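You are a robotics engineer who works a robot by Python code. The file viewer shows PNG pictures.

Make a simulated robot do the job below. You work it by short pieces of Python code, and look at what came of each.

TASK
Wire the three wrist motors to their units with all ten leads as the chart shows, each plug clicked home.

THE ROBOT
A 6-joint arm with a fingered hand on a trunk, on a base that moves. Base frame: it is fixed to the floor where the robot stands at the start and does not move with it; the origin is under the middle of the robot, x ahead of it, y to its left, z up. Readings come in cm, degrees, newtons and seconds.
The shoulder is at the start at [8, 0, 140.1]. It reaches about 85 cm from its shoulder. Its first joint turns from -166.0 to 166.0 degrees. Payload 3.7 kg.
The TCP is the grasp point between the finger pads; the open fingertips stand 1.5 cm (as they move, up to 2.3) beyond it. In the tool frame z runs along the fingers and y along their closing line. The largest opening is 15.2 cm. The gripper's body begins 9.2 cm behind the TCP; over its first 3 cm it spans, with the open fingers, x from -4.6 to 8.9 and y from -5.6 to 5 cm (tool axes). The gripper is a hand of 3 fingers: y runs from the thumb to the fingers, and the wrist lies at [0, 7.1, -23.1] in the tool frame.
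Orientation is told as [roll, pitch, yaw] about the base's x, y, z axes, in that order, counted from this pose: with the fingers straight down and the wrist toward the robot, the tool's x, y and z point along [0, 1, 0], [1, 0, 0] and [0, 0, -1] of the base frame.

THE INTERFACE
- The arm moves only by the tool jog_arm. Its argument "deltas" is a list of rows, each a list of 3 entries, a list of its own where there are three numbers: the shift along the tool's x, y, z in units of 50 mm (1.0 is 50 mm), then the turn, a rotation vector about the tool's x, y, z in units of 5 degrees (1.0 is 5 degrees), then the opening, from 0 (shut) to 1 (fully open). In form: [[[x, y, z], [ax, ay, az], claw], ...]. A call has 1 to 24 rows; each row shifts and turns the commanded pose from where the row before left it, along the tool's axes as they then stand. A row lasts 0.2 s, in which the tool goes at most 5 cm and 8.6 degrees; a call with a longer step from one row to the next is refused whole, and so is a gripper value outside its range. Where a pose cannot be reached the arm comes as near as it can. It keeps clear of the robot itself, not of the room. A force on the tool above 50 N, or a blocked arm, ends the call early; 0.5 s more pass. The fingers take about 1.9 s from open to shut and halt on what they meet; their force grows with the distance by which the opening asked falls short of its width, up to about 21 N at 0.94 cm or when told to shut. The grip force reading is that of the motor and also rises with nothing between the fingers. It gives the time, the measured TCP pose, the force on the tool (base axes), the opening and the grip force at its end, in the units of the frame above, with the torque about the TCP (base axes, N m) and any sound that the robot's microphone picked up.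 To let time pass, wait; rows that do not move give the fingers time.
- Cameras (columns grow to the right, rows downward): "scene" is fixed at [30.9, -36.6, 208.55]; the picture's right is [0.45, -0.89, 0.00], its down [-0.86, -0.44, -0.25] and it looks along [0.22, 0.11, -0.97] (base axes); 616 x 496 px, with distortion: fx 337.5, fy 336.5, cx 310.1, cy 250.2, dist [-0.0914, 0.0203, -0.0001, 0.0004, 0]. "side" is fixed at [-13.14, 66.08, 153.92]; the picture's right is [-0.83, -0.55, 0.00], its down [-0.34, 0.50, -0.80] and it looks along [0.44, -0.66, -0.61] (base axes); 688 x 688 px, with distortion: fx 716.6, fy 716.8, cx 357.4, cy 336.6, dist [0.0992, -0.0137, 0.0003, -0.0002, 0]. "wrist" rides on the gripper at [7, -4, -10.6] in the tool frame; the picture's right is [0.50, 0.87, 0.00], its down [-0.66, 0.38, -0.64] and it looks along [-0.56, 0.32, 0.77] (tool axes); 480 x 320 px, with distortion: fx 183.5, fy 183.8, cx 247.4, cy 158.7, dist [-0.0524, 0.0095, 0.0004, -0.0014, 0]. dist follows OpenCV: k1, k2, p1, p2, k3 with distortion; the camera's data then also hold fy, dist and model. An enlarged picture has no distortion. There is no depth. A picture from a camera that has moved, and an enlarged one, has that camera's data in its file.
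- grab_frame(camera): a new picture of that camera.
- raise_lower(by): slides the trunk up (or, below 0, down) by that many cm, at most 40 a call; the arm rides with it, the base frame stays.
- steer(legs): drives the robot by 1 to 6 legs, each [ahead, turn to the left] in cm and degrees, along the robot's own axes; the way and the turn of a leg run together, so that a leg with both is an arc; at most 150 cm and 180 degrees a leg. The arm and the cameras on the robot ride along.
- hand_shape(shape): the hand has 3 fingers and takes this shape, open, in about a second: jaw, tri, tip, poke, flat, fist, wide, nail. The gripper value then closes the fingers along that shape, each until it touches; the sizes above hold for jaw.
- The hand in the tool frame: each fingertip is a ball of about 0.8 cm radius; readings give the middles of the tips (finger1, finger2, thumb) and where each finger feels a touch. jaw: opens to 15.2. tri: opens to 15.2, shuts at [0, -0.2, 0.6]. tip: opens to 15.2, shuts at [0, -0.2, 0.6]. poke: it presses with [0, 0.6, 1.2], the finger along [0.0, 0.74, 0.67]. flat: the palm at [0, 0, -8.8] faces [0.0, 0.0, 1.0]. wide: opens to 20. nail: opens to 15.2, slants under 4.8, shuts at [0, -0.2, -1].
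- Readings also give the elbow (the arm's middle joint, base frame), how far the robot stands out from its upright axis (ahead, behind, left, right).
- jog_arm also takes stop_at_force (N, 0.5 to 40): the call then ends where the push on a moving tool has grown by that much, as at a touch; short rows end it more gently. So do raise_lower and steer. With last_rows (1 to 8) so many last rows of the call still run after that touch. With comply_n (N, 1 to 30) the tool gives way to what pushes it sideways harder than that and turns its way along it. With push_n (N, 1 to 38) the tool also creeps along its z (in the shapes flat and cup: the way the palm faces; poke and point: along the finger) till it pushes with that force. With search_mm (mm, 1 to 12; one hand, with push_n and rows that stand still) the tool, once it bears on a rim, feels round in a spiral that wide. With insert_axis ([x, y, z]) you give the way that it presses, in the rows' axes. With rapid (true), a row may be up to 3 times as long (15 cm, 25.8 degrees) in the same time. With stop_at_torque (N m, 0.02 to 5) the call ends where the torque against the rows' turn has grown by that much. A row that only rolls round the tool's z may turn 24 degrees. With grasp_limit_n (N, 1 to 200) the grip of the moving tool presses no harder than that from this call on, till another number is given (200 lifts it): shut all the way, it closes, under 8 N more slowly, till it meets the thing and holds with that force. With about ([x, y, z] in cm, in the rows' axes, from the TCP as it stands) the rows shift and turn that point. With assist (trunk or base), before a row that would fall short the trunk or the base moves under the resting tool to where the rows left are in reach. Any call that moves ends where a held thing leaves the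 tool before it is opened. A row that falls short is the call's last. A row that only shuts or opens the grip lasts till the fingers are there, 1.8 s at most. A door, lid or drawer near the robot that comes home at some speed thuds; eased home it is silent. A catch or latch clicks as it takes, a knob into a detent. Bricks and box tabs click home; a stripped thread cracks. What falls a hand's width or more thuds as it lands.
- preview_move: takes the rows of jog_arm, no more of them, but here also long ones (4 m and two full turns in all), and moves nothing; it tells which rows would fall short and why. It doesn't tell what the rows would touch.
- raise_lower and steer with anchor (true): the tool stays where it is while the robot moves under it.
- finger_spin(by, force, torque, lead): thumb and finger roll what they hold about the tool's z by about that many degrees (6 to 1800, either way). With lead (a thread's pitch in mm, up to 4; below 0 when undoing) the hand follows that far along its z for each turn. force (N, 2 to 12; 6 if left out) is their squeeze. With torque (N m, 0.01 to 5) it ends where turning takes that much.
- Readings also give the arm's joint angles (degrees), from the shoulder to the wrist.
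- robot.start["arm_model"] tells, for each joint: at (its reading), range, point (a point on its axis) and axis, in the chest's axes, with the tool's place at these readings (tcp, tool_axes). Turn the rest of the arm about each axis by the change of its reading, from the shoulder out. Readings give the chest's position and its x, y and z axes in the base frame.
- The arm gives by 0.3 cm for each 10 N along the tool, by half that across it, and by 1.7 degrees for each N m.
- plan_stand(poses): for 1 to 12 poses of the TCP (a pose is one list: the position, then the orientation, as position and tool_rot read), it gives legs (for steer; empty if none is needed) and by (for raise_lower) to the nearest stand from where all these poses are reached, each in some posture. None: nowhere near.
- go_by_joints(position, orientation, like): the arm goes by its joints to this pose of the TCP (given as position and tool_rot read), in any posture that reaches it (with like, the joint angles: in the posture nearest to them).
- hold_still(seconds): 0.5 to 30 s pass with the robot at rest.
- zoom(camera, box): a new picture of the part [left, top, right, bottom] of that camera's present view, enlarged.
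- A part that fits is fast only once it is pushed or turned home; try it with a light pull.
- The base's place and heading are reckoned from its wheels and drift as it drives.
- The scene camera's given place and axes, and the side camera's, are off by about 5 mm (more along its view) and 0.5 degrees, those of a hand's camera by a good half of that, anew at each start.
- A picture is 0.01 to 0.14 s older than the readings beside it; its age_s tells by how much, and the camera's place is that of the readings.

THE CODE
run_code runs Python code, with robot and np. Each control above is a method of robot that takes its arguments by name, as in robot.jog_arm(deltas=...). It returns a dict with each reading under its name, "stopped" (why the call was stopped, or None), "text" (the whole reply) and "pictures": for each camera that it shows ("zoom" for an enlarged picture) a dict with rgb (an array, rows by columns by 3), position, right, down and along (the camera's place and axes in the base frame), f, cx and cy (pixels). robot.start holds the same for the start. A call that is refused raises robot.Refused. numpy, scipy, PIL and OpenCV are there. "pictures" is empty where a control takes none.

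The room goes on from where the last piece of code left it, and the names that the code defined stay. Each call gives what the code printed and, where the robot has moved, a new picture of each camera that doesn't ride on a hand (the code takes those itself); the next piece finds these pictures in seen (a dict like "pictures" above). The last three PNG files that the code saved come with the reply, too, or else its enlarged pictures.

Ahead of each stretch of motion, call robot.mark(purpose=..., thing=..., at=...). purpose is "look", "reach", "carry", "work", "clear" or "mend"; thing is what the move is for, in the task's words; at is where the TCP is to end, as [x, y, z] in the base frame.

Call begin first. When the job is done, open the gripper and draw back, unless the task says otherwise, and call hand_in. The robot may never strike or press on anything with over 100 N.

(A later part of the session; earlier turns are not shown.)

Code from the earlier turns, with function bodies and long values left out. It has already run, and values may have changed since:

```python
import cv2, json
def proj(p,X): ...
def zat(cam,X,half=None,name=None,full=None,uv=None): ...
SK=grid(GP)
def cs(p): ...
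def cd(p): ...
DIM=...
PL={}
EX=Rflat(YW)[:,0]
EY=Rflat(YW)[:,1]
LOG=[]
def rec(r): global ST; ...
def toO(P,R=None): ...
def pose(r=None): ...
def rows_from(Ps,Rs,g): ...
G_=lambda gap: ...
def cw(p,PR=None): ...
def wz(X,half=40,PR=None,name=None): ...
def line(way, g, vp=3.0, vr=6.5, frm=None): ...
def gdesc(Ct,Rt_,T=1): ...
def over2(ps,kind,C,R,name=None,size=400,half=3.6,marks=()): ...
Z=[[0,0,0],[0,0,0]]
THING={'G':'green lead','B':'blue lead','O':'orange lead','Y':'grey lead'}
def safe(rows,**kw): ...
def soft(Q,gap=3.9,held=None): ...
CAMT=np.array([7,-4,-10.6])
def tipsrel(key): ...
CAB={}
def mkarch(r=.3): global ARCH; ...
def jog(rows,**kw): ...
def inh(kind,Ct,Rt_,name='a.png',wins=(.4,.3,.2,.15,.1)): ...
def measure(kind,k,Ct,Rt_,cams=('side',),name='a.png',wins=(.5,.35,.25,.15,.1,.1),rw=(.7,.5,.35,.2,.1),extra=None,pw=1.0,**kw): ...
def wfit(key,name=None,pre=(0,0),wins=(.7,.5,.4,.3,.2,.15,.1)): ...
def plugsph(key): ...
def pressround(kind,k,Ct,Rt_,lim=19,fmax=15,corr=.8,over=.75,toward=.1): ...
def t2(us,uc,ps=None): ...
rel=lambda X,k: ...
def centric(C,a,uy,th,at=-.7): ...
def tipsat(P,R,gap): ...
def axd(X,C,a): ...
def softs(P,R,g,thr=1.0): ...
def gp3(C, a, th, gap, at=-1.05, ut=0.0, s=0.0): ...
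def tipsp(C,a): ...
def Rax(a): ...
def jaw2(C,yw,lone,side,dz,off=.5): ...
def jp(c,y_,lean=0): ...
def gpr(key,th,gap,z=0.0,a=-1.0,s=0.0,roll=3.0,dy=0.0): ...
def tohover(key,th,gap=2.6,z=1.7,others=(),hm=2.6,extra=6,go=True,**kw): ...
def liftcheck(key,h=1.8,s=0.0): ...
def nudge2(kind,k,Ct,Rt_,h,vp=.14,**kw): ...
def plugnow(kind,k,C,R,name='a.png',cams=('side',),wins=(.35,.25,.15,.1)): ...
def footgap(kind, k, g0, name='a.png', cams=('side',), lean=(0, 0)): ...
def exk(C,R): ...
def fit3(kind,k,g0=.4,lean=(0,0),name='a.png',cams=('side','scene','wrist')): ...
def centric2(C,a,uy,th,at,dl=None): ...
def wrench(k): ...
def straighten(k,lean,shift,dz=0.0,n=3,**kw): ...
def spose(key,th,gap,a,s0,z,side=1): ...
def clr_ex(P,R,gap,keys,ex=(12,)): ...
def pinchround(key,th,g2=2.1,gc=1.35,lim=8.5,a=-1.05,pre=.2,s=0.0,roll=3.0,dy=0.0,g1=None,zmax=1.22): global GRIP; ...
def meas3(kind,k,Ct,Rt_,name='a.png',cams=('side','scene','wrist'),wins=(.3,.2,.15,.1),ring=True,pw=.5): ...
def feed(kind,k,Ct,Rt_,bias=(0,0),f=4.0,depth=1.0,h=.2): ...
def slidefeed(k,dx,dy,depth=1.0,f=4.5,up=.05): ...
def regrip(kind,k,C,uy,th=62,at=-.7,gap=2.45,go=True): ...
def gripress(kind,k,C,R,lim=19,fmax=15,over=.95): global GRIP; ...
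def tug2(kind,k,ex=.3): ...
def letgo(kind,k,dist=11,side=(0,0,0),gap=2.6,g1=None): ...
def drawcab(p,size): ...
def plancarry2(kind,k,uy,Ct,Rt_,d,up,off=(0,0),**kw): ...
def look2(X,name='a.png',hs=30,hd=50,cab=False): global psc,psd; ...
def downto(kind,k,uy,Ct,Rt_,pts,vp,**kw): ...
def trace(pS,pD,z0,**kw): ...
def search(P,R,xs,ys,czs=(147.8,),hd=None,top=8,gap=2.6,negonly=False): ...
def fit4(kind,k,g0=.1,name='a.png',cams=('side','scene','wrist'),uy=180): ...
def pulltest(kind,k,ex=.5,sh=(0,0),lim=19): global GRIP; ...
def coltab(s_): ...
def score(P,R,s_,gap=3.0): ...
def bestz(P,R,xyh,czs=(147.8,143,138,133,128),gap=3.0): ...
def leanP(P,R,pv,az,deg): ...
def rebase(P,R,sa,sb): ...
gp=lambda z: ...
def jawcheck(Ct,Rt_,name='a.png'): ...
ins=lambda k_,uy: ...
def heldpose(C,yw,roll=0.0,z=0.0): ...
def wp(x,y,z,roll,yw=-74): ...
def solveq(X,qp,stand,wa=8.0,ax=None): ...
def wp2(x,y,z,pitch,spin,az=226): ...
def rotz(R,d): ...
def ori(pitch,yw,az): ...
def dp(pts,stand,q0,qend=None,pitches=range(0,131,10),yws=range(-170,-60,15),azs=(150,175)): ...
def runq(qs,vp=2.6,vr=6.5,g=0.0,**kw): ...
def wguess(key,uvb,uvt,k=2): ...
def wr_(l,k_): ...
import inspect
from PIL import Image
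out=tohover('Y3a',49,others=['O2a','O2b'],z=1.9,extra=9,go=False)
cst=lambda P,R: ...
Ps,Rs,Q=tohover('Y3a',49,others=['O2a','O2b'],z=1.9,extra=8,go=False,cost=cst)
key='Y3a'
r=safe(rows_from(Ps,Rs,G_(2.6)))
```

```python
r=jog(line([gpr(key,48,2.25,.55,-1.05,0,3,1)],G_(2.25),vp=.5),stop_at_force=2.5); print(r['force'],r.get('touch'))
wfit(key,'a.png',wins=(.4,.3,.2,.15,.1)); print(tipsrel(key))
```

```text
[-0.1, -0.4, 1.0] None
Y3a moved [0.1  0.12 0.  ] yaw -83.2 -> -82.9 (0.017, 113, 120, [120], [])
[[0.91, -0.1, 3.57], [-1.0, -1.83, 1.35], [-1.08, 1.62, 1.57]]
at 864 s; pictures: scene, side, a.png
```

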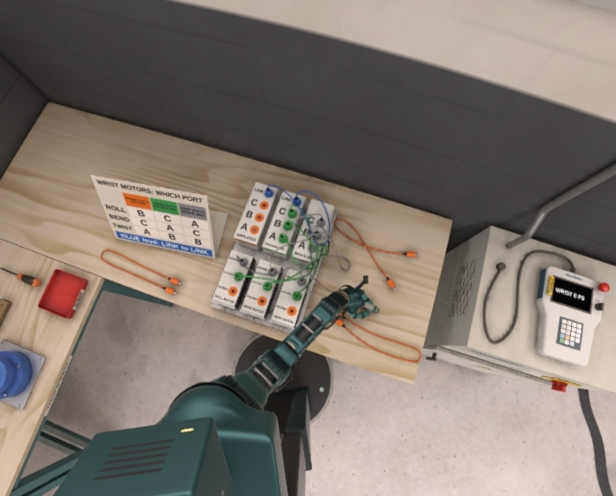

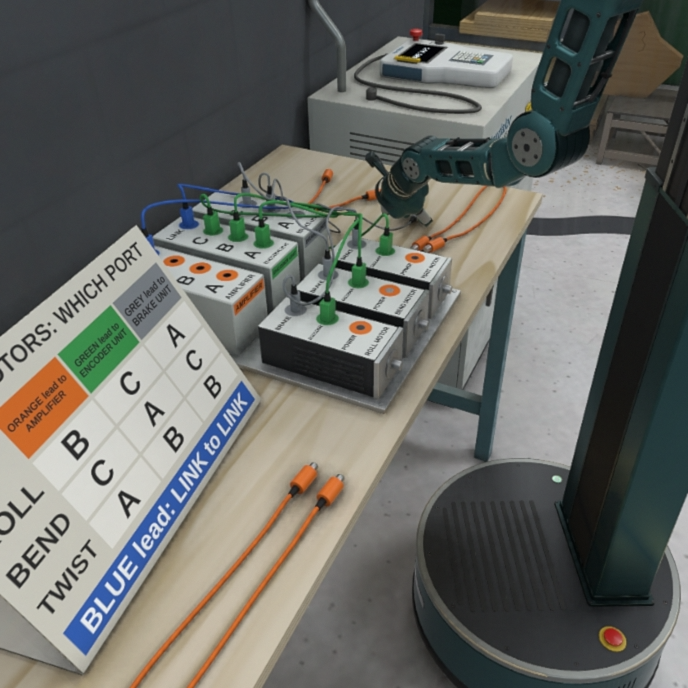

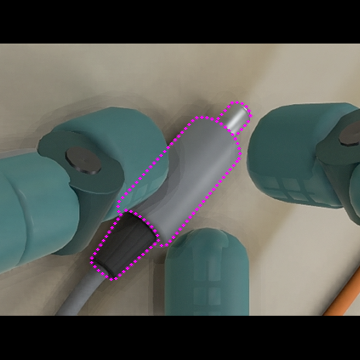

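```python
ok=pinchround(key,48,g2=2.25,dy=1,pre=.23)
if ok:
    robot.mark(purpose='carry',thing=THING['Y'],at=toO(SK['brkA']+[0,0,3]).tolist())
    Ct,Rt_=liftcheck(key)
```

```text
STOPPED: stopped in row 6: the force on the tool changed by as much as was aske
[[1.12, -0.05, 3.14], [-0.79, -1.79, 0.93], [-0.88, 1.66, 1.13]] [-0.5, -0.3, 0.1] [None, [-2.46, 0.88, 1.21], None] 3.45
[[0.18, 0.01, 2.47], [-0.93, -1.3, 0.92], [-0.86, 1.38, 1.07]] [-0.26, 0.03, 0.58] [None, [-1.28, 0.31, 0.5], [-0.32, -1.19, 0.67]] 1.76 2.8 2.68
[-0.7, 0.6, -0.3] 1.74 4.3 2.68
in hand [-0.26 -0.17  1.39] (0.013, 88, 94, [94], []) theta 47.5 side -0.5 roll -5.3 tips(a,s,u) [[0.12, -0.11, 1.66], [-1.03, -1.34, 0.07], [-0.91, 1.33, 0.32]]
1.74 4.3 [None, ([-0.91, -0.74, 0.22], 16), ([-0.88, 0.82, 0.17], 12)]
theta 47.5 side -0.5 roll 0.4 tips(a,s,u) [[0.12, 0.06, 1.66], [-1.03, -1.33, 0.2], [-0.91, 1.36, 0.18]]
at 868 s; pictures: scene, side, a.png
```

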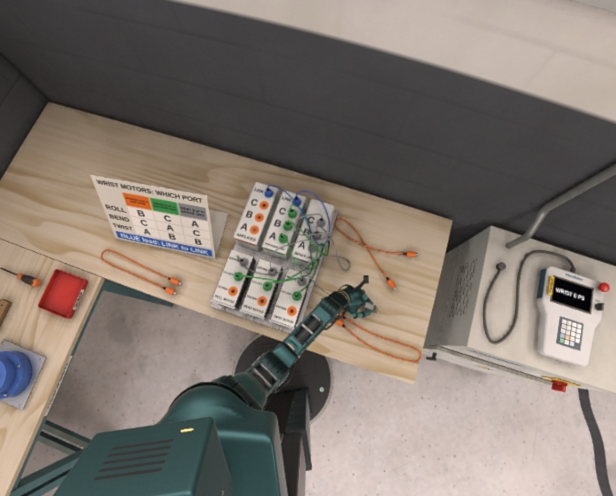

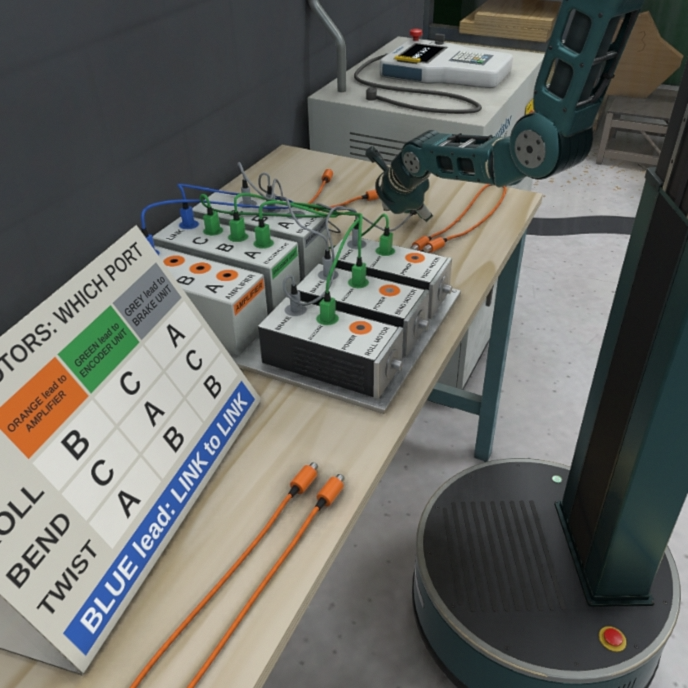

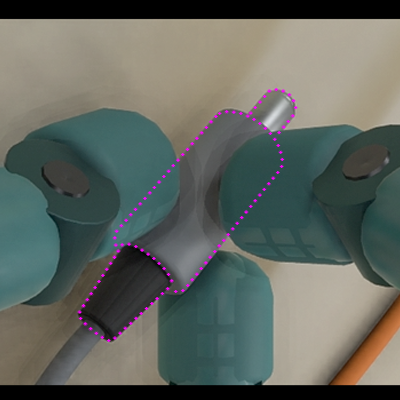

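```python
print(DIM)
P_,R_=pose(); C=P_+R_@Ct; R=R_@Rt_
ps=[cd(zat('side',C,half=26)),cs(zat('scene',C,half=17)),cw(wz(C,half=60))]
over2(ps,'Y',C,R,'a.png',size=480,half=4.2)
print(ST['fingertips'],ST.get('touch'),ST['finger_gap'],ST['finger_force'])
```

```text
{'O': {'rd': 1, 'L': 3.3, 'W': 2.06, 'H': 2.06, 'Lt': 1.2, 'w': 1.03, 'h': 1.1, 'Lk': 1.4, 'k1': 1.12, 'k2': 0.72}, 'Y': {'rd': 1, 'L': 3.2, 'W': 1.55, 'H': 1.55, 'Lt': 1.15, 'w': 0.65, 'h': 0.7, 'Lk': 1.4, 'k1': 1.1, 'k2': 0.72}, 'G': {'rd': 0, 'L': 3.1, 'W': 2.22, 'H': 1.6, 'Lt': 1.08, 'w': 1.5, 'h': 0.8, 'Lk': 1.4, 'k1': 1.12, 'k2': 0.72}, 'B': {'rd': 0, 'L': 3.0, 'W': 1.8, 'H': 1.42, 'Lt': 1.1, 'w': 1.1, 'h': 0.85, 'Lk': 1.4, 'k1': 1.12, 'k2': 0.72}}
[[0.89, 0.44, 0.35], [-1.4, 0.71, 0.51], [0.0, -1.58, 0.58]] [None, [-1.03, 0.25, 0.58], [-0.26, -1.11, 0.61]] 1.74 4.3
at 868 s; pictures: a.png
```

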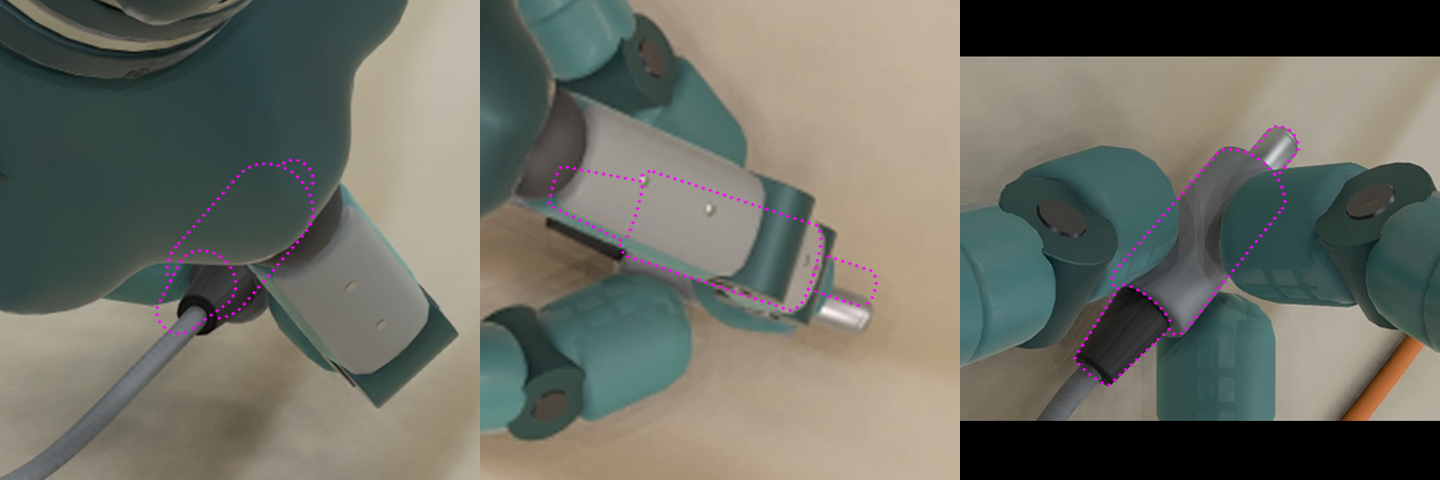

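```python
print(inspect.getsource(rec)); print(len(LOG), type(LOG[-1]))
def sm(r):
    t=np.array(r['fingertips']); T=r.get('touch') or [None]*3
    ch=np.linalg.norm(np.array(T[1])-np.array(T[2])).round(2) if T[1] is not None and T[2] is not None else None
    return (round(r['time'],1) if 'time' in r else None, round(float(np.linalg.norm(t[1]-t[2])),2),ch,r['finger_gap'],r['finger_force'],[x is not None for x in T],np.round(r['position'],1).tolist() if 'position' in r else None,t.round(2).tolist())
for r in LOG[-95:]:
    try:
        s=sm(r)
        if s[2] is not None: print(s)
    except Exception as e: print('err',e, r if not isinstance(r,dict) else r.keys()); break
```

```text
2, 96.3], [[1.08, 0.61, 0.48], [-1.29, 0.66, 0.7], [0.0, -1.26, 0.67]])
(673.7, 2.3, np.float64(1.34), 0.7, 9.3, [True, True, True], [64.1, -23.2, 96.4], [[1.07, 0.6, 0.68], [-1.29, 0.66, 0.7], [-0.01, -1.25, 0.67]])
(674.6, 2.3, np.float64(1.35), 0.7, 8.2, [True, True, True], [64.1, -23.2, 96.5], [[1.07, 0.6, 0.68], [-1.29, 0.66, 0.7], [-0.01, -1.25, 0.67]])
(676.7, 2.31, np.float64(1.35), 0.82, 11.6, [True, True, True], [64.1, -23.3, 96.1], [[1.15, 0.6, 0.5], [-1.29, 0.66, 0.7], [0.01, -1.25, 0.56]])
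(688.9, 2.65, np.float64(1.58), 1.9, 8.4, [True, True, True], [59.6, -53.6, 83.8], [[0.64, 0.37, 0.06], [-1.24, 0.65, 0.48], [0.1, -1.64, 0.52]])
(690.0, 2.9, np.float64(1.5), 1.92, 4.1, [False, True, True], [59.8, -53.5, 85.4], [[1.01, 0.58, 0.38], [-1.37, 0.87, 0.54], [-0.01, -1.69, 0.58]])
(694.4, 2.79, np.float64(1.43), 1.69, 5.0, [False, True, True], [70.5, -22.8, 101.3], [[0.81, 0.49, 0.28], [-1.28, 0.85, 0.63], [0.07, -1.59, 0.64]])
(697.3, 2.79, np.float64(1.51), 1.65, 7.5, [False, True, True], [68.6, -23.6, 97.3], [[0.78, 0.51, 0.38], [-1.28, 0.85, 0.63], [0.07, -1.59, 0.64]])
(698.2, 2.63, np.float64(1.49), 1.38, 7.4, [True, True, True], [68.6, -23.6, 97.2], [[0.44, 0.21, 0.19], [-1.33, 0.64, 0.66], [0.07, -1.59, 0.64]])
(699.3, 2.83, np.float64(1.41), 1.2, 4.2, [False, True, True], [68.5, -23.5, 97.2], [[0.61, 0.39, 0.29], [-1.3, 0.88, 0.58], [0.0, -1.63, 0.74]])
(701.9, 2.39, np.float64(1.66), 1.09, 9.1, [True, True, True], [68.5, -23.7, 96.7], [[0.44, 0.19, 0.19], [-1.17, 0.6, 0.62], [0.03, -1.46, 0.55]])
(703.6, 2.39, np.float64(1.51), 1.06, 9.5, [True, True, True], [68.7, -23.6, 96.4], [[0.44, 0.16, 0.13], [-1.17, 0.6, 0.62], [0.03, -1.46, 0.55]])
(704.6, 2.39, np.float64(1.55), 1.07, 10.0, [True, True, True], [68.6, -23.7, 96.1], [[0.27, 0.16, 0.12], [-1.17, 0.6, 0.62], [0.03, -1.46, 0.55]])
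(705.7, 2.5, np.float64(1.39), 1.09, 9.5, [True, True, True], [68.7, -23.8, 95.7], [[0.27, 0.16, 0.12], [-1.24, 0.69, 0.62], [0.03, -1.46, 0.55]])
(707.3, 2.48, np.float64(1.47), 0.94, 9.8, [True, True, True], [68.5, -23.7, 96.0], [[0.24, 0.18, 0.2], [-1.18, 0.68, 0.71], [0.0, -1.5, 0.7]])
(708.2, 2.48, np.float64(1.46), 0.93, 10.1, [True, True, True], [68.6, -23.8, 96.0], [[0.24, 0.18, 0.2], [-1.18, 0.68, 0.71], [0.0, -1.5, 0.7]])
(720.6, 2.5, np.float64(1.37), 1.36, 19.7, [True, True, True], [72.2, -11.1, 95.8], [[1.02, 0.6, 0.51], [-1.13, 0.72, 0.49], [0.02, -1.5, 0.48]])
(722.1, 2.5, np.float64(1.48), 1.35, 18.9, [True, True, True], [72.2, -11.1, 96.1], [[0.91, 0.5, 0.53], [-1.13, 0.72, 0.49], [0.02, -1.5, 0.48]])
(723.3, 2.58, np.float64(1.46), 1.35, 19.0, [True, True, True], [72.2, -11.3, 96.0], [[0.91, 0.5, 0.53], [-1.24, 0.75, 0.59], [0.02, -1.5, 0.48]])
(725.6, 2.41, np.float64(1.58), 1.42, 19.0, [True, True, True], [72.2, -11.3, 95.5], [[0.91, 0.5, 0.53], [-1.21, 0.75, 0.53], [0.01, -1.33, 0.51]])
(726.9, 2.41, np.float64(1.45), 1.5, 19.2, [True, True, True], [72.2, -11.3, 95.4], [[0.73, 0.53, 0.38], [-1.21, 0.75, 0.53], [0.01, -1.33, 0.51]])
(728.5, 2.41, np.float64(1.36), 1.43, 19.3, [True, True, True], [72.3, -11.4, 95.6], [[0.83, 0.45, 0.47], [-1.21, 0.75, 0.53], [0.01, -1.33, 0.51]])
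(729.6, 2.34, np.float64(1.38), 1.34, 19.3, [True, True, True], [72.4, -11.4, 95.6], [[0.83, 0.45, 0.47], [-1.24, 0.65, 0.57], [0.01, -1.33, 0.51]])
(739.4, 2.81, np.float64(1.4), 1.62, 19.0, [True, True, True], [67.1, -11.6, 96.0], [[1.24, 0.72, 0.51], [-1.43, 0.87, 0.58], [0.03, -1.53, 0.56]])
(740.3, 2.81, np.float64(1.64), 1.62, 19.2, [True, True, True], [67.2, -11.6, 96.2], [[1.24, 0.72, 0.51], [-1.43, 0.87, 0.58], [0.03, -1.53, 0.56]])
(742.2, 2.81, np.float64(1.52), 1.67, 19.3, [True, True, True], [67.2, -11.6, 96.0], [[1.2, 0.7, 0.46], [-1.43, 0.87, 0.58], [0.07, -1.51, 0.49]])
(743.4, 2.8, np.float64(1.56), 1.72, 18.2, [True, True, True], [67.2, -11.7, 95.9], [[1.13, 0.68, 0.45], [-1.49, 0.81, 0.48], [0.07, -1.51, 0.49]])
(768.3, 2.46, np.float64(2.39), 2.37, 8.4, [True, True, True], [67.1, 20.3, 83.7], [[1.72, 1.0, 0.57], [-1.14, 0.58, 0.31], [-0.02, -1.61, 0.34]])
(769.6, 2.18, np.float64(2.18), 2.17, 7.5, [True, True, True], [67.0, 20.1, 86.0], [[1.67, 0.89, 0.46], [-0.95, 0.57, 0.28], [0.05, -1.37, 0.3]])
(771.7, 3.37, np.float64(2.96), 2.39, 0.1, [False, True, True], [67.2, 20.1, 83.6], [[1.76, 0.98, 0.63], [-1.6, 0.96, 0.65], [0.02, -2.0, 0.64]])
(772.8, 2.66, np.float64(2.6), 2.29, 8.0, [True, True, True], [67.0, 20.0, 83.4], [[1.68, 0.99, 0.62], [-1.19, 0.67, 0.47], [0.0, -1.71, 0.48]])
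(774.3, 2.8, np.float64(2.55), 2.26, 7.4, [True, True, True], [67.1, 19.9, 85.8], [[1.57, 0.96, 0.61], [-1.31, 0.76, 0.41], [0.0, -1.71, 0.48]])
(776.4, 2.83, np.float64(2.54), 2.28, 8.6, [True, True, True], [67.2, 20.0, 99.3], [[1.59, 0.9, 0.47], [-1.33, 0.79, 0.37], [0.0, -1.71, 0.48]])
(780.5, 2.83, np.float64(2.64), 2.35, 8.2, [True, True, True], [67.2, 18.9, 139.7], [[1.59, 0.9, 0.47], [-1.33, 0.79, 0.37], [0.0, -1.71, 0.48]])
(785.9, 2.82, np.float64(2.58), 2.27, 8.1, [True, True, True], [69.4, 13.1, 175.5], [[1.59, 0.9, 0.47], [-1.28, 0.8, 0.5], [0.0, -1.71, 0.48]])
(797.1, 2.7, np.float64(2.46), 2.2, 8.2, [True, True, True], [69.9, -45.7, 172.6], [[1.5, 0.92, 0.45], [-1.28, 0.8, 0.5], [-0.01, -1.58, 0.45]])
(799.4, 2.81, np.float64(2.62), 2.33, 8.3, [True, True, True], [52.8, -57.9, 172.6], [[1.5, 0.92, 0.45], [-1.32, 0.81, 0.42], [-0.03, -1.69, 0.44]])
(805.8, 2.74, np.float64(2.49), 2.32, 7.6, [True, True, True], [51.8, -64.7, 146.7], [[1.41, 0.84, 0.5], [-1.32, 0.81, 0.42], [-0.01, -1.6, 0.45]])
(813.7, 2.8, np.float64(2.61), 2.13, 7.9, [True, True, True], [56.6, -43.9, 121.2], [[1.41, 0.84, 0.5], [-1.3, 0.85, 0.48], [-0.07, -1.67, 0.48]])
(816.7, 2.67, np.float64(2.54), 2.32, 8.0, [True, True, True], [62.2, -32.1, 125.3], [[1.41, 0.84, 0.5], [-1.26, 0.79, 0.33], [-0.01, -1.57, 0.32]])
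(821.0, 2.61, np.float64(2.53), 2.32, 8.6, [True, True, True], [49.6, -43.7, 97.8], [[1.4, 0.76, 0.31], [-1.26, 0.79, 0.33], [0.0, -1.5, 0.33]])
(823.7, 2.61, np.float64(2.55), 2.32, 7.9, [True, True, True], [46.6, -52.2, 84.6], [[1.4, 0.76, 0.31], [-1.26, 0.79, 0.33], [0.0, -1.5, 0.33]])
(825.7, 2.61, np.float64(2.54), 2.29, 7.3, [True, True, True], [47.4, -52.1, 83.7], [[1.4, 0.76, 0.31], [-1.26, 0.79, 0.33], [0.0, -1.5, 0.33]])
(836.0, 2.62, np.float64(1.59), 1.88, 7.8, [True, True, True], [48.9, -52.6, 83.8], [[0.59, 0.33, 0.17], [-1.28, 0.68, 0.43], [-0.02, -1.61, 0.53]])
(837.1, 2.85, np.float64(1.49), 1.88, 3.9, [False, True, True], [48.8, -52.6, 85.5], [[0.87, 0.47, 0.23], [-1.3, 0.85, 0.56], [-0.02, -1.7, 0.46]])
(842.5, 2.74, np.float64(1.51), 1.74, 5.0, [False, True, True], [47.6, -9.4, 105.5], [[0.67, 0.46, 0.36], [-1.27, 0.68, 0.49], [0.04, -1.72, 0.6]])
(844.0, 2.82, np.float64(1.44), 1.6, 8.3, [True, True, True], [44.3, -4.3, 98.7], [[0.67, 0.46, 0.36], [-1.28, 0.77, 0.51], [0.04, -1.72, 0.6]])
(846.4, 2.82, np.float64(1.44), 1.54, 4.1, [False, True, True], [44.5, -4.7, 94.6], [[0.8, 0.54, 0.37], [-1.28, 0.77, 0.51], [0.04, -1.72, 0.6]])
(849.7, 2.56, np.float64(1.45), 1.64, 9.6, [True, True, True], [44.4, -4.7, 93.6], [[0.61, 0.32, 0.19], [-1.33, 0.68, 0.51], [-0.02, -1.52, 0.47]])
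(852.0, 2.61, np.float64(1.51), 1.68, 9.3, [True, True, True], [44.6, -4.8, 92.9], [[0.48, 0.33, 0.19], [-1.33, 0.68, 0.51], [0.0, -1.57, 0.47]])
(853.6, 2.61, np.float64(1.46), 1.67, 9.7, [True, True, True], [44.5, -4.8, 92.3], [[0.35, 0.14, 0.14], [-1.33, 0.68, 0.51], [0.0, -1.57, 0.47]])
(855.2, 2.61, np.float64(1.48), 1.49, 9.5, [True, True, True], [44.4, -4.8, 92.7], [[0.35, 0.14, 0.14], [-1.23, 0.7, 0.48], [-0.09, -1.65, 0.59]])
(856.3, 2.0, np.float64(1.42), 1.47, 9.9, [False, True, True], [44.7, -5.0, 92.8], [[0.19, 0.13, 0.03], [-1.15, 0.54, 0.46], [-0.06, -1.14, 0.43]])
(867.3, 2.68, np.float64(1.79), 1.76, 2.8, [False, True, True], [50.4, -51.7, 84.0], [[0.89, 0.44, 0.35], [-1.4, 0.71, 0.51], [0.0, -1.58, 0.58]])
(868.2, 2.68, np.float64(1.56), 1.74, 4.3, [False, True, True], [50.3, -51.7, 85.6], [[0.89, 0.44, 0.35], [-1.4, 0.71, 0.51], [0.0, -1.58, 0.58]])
at 868 s; pictures: none, as the robot has not moved
```

```python
GRIP=G_(.3); k='brkA'; uy=250
P_,R_=pose(); r=jog(line([(P_+[0,0,1.0],R_)],0.0,vp=.35)+[Z+[0.0]],grasp_limit_n=10); print(sm(r))
Ct,Rt_=inh('Y',Ct,Rt_,'a.png'); print(gdesc(Ct,Rt_))
Y3c=CAB.pop('Y3'); mkarch()
PAD=3.0; pre,rows,Ps,Rs,Q=plancarry2('Y',k,uy,Ct,Rt_,0,6,off=(-1.2,-.9),lift=0,extra=8,vp=2.4,vr=6); PAD=2
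```

```text
(869.2, 2.86, np.float64(1.46), 1.53, 4.8, [False, True, True], [50.3, -51.7, 86.6], [[0.85, 0.43, 0.24], [-1.46, 0.88, 0.57], [0.0, -1.58, 0.58]])
in hand [-0.29 -0.13  1.47] (0.014, 87, 97, [97], []) theta 46.7 side -0.3 roll 4.1 tips(a,s,u) [[-0.03, 0.21, 1.75], [-1.01, -1.43, 0.35], [-0.97, 1.42, 0.16]]
1.53 4.8 [None, ([-1.0, -0.59, 0.38], 33), ([-0.95, 0.86, 0.21], 14)]
theta 46.7 side -0.3 roll 0.3 tips(a,s,u) [[-0.03, 0.09, 1.76], [-1.01, -1.45, 0.25], [-0.97, 1.41, 0.26]]
rows 18 len 32 arm clr 9.4 hand clr 2.4 margin 20.7 zmax 103 q [ 52.   3.   0.  75.  -8. -35. 117.] [ 57.  14.   0.  88.  63. -70. 151.]
[[  0  51 -52  87  57 -46  97  52   3  75  -8 -35 117   5   6   5   6]
 [  2  52 -50  88  58 -46 100  52   4  80  -1 -42 118   7   7   7   7]
 [  4  54 -47  90  59 -46 102  53   6  85   8 -50 121   9   8   9   8]
 [  6  55 -45  92  60 -46 104  55   8  89  17 -58 125  11   8  11   8]
 [  8  56 -42  94  61 -46 106  57  10  91  26 -64 129  13   7  13   7]
 [ 10  57 -40  96  62 -46 107  59  12  92  35 -68 134  14   6  14   6]
 [ 12  58 -37  99  62 -45 108  60  14  91  44 -71 139  15   5  15   5]
 [ 14  59 -33 101  63 -43 109  61  15  91  53 -71 144  15   5  15   5]
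 [ 16  59 -29 102  63 -40 108  59  14  89  60 -71 149  14   3  14   3]
 [ 18  58 -26 103  63 -37 108  57  14  88  63 -70 151  14   2  14   2]]
at 869 s; pictures: scene, side, a.png
```

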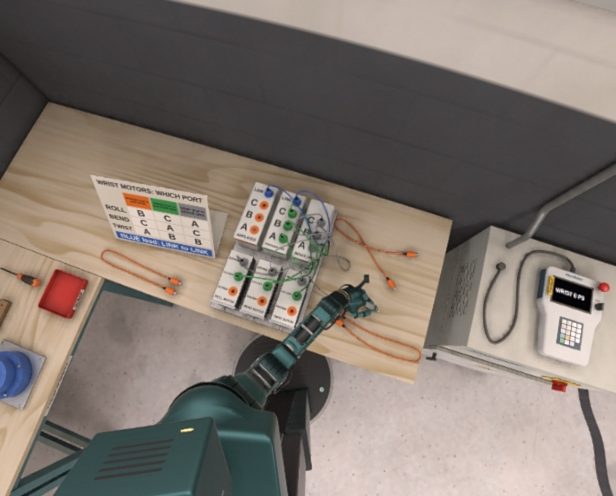

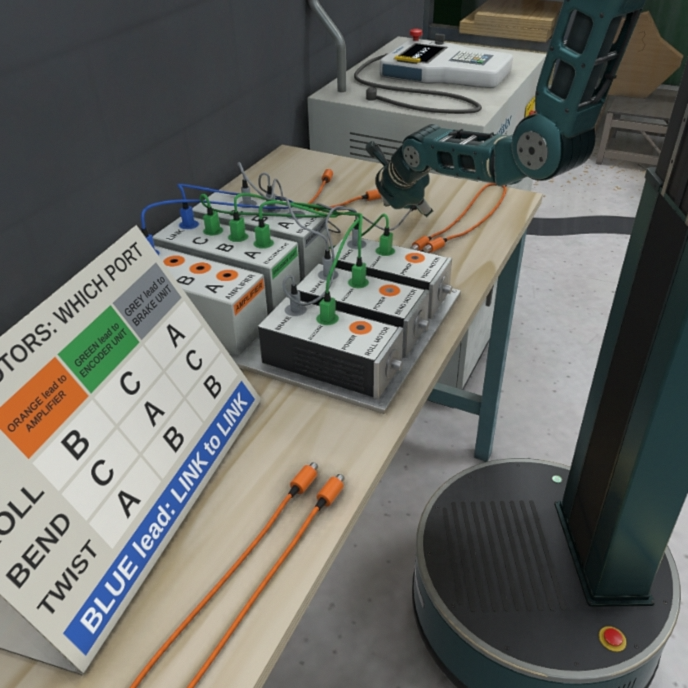

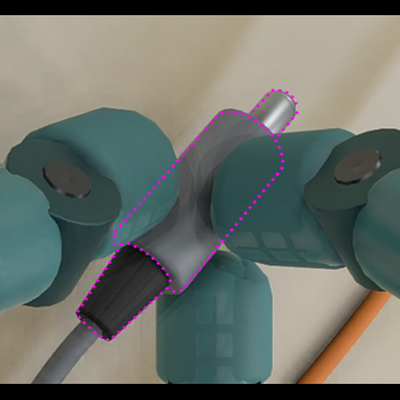

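```python
r=safe(pre+rows,grasp_limit_n=11); print(sm(r),r['force'])
Ct,Rt_=measure('Y',k,Ct,Rt_)
look2(SK['brkA']+[-2,-2,4],'b.png',hs=32,hd=50)
```

```text
(873.1, 2.86, np.float64(1.29), 1.51, 5.0, [False, True, True], [57.6, -26.1, 102.6], [[0.85, 0.43, 0.24], [-1.46, 0.88, 0.57], [0.0, -1.58, 0.58]]) [-0.1, -0.2, 0.1]
rings {'brkA': 27, 'brkB': 32, 'twist_brake': 46, 'encA': 56, 'encB': 48, 'twist_enc': 49, 'encC': 39, 'encL': 26, 'twist_pow': 65} res 0.006 seen-read [-0.16 -0.14 -0.04] rot [ 0.16 -0.1  -0.72]
(0.012, 183, 209, [97, 112], [[0.0, 0.0]])
tip-socket (rig) [-1.43 -1.08  5.9 ] lean -0.4 -0.8 u yaw 69.2
theta 46.0 side -0.6 roll 0.5 tips(a,s,u) [[-0.04, 0.08, 1.72], [-1.05, -1.47, 0.22], [-0.99, 1.39, 0.21]] 5.0
at 873 s; pictures: scene, side, a.png, b.png
```

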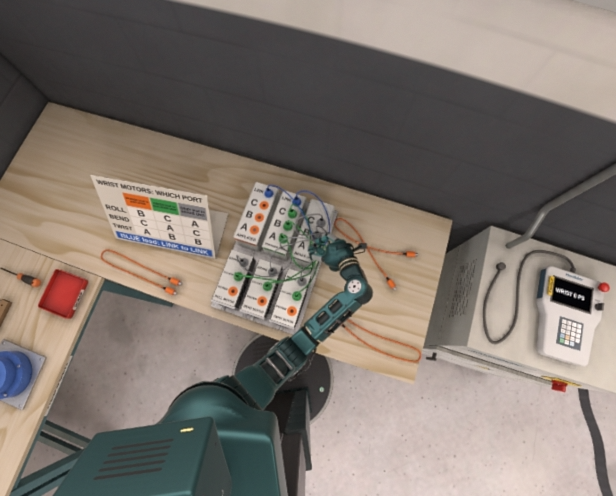

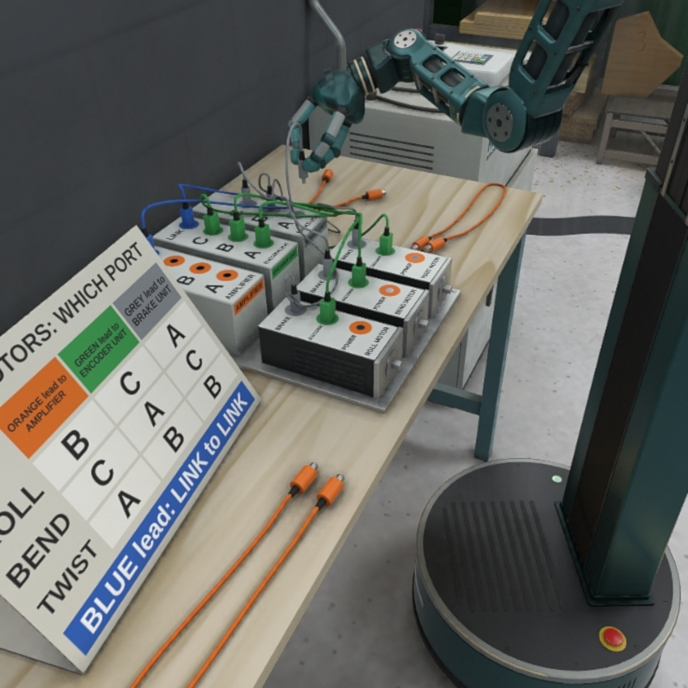

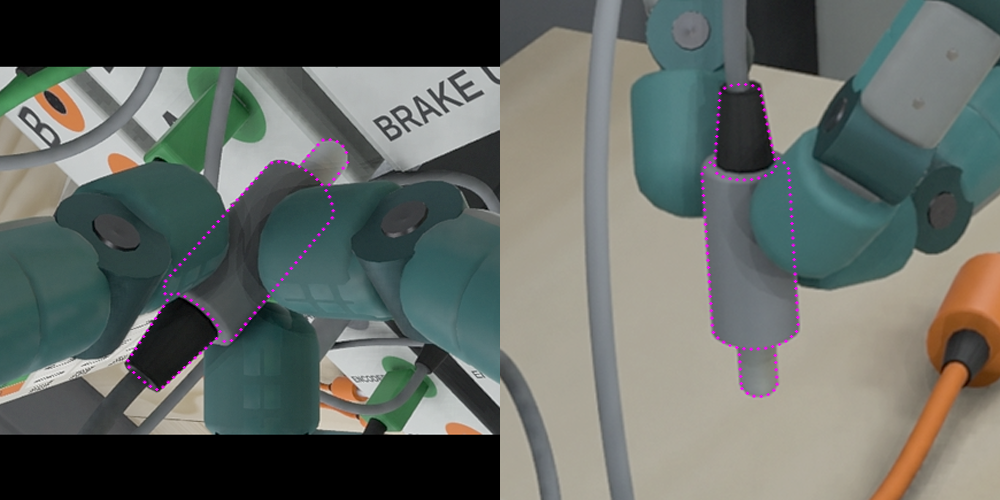

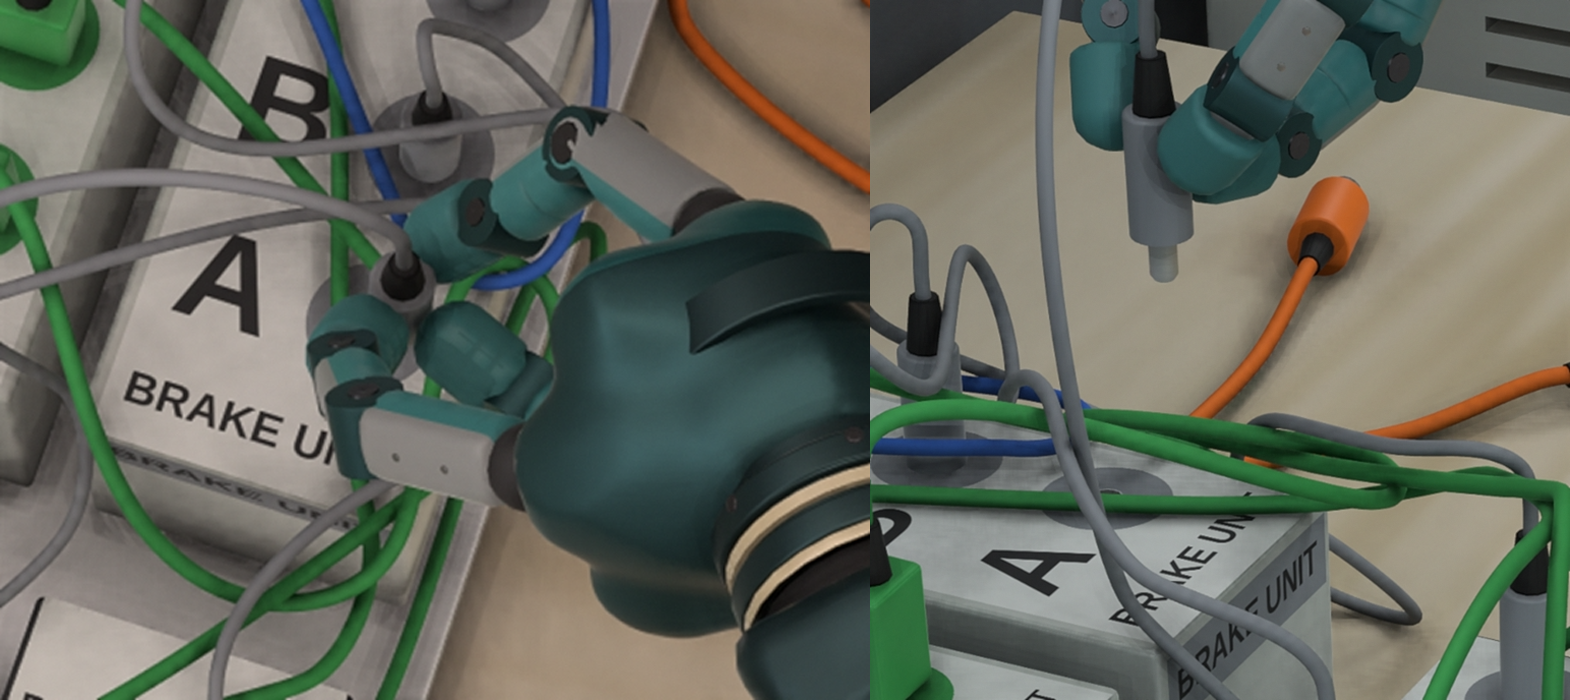

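```python
def wmark(X,half=70,name='a.png',marks=(),size=(1200,800)):
    p=cw(wz(X,half=half)); im=cv2.resize(p['rgb'],size,interpolation=cv2.INTER_CUBIC); s=size[0]/p['rgb'].shape[1]
    for M,col in marks:
        for u in np.atleast_2d(proj(p,np.array(M))): cv2.circle(im,tuple(np.round((u+.5)*s).astype(int)),3,col,-1,cv2.LINE_AA)
    Image.fromarray(im).save(name); return p
ang=np.linspace(0,2*np.pi,25)[:-1]
circ=lambda k,x,y,h,r:SK[k]+EX*x+EY*y+[0,0,h]+r*np.c_[np.cos(ang),np.sin(ang),0*ang]
pw_=wmark(SK[k]+[0,0,1.5],half=80,marks=[(circ(k,0,0,0,.78),(255,0,255)),(circ(k,-1.2,-.9,0,.33),(255,255,0)),(circ(k,-1.2,-.9,2.2,.78),(0,255,255))])
```

```text
at 873 s; pictures: a.png
```

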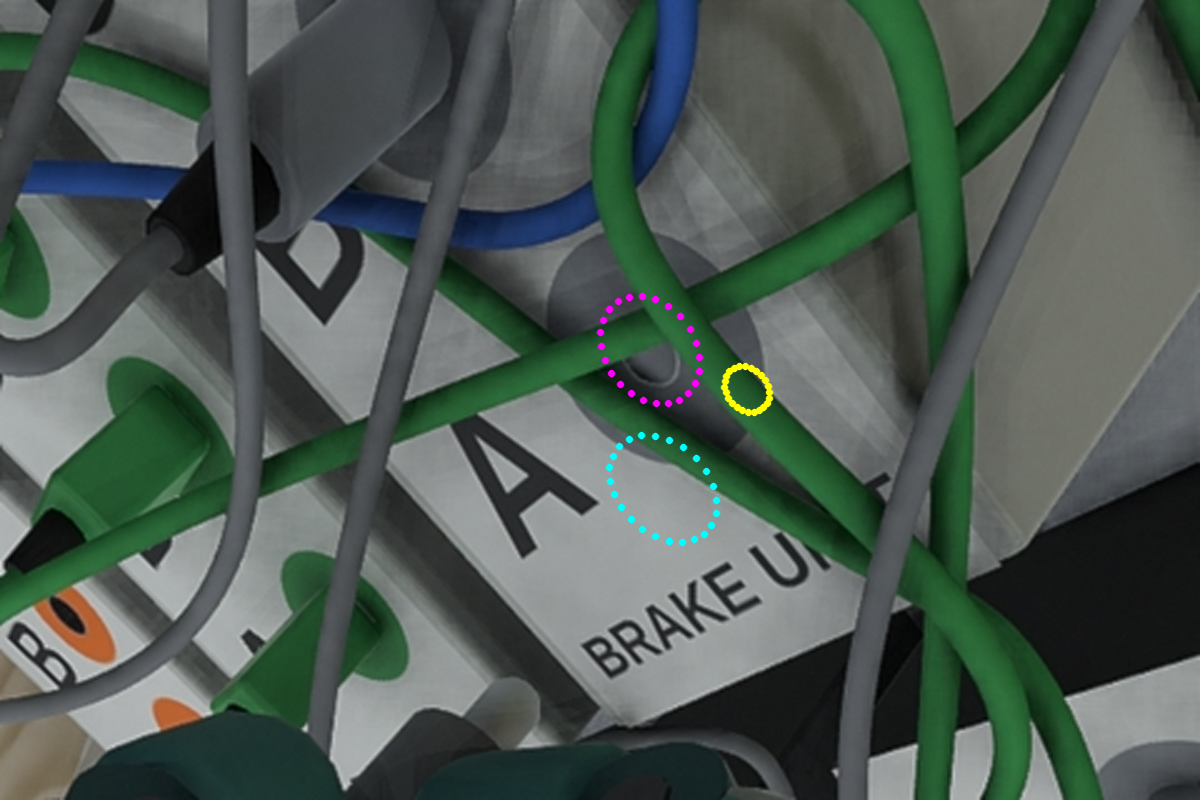

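```python
r=downto('Y',k,uy,Ct,Rt_,[(-1.15,-.85,4.5),(-1.15,-.85,2.5),(-1.15,-.85,.55)],[.8,.7,.45],grasp_limit_n=9.5,stop_at_force=3.5); print(sm(r))
Ct,Rt_=meas3('Y',k,Ct,Rt_)
pw_=wmark(SK[k]+[0,0,1],half=75,name='b.png',marks=[(circ(k,0,0,0,.78),(255,0,255))])
```

```text
[-0.3, 0.4, -0.7] 4.2 2.87 [None, [-0.97, 0.19, 0.47], [-0.23, -1.06, 0.58]] []
(876.0, 2.87, np.float64(1.46), 1.61, 4.2, [False, True, True], [58.1, -26.0, 97.2], [[0.85, 0.43, 0.24], [-1.27, 0.85, 0.52], [0.01, -1.72, 0.53]])
rings {'brkA': 13, 'brkB': 32, 'brkC': 10, 'encB': 40, 'twist_enc': 28, 'encC': 31, 'encL': 19} res 0.004 seen-read [-0.1   0.13  0.06] rot [ 0.14  0.18 -0.72]
tip [-0.97 -0.96  0.72] lean [-0.2  0.3] (0.012, 216, 239, [92, 55, 92], [[0.01, 0.02], [0.02, 0.01]])
theta 45.8 side -0.6 roll 0.6 tips(a,s,u) [[0.05, -0.04, 1.64], [-0.9, -1.47, 0.29], [-0.98, 1.4, 0.13]]
at 876 s; pictures: scene, side, a.png, b.png
```

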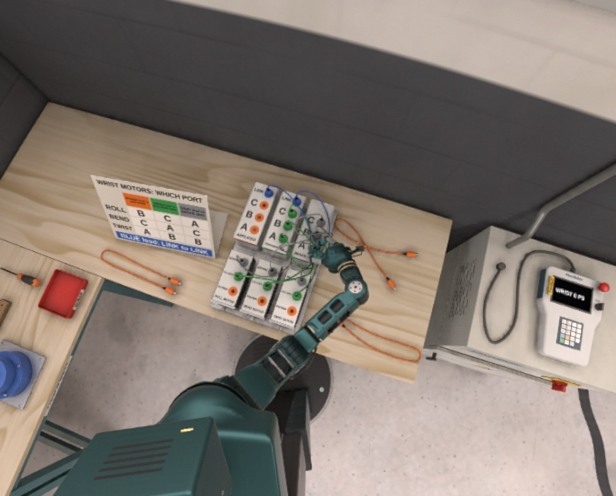

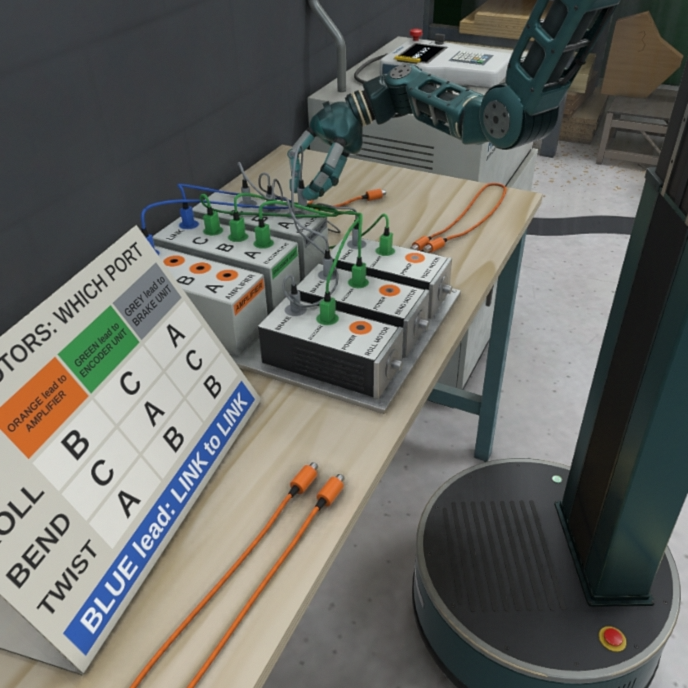

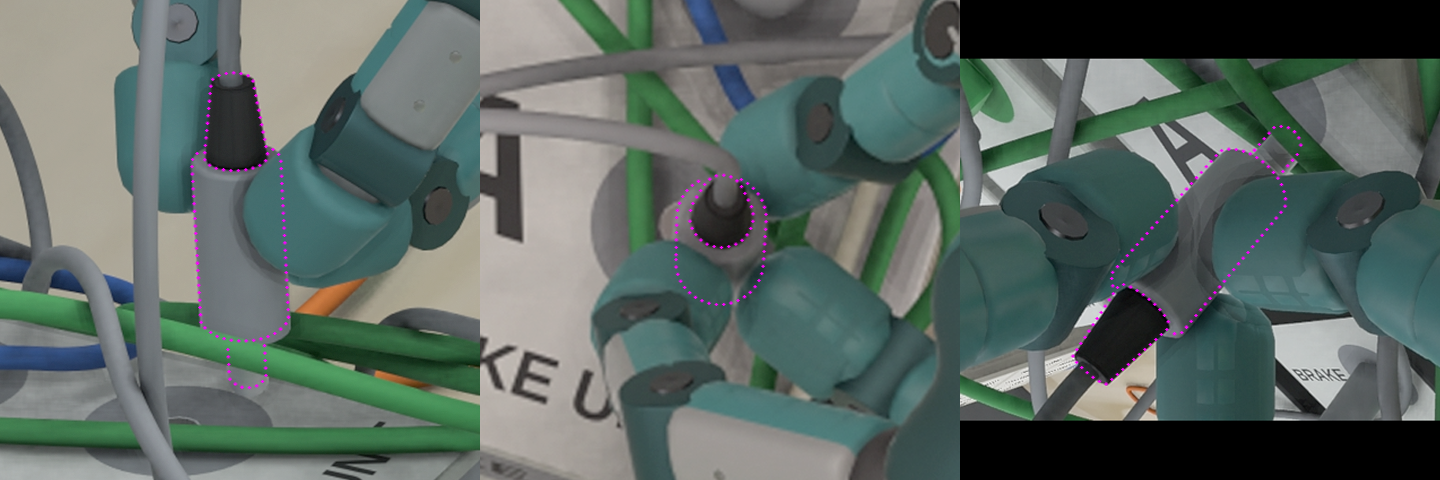

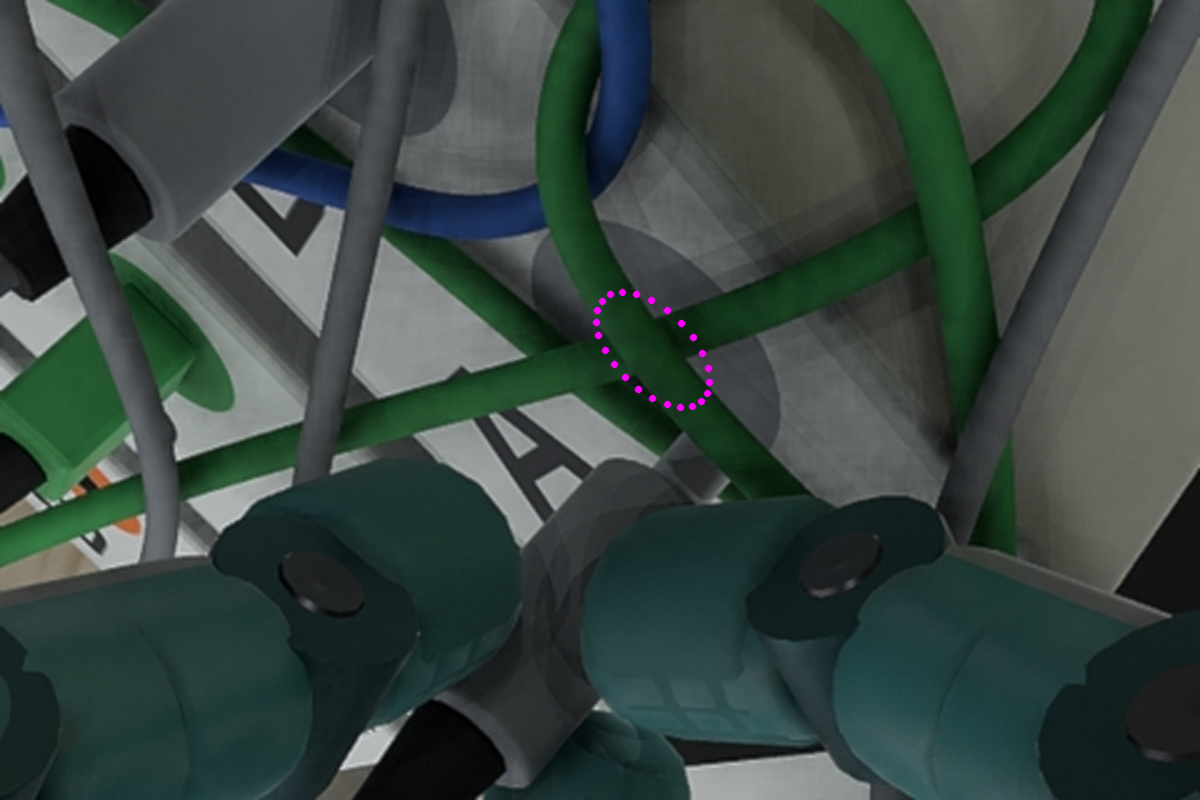

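```python
robot.mark(purpose='work',thing='grey lead (brake unit port A)',at=toO(SK[k]+[0,0,2.2]).tolist())
r=downto('Y',k,uy,Ct,Rt_,[(-.9,-.7,.17),(-.45,.75,.15),(-.45,.75,.15),(-.08,.1,.22)],[.3,.3,.3,.25],stop_at_force=3.0); print(sm(r))
Ct,Rt_=meas3('Y',k,Ct,Rt_)
look2(SK['brkA']+[0,0,1.5],'b.png',hs=17,hd=26)
```

```text
[1.0, -0.5, 0.5] 5.0 2.87 [None, [-1.04, 0.09, 0.6], [-0.34, -1.03, 0.64]] []
(879.3, 2.87, np.float64(1.32), 1.54, 5.0, [False, True, True], [58.5, -24.7, 96.8], [[0.85, 0.43, 0.24], [-1.27, 0.85, 0.52], [0.02, -1.71, 0.59]])
rings {'brkB': 39, 'brkC': 15, 'twist_brake': 26, 'encB': 37, 'encC': 29, 'twist_enc': 29, 'encL': 19} res 0.004 seen-read [ 0.2  -0.16 -0.12] rot [ 0.18  0.13 -0.67]
tip [-0.19  0.47  0.11] lean [-0.1 -4.2] (0.015, 201, 239, [88, 63, 88], [[0.04, 0.02], [-0.03, 0.02]])
theta 50.1 side 0.9 roll -0.8 tips(a,s,u) [[-0.11, 0.02, 1.8], [-0.92, -1.4, 0.36], [-1.02, 1.47, 0.23]]
at 879 s; pictures: scene, side, a.png, b.png
```

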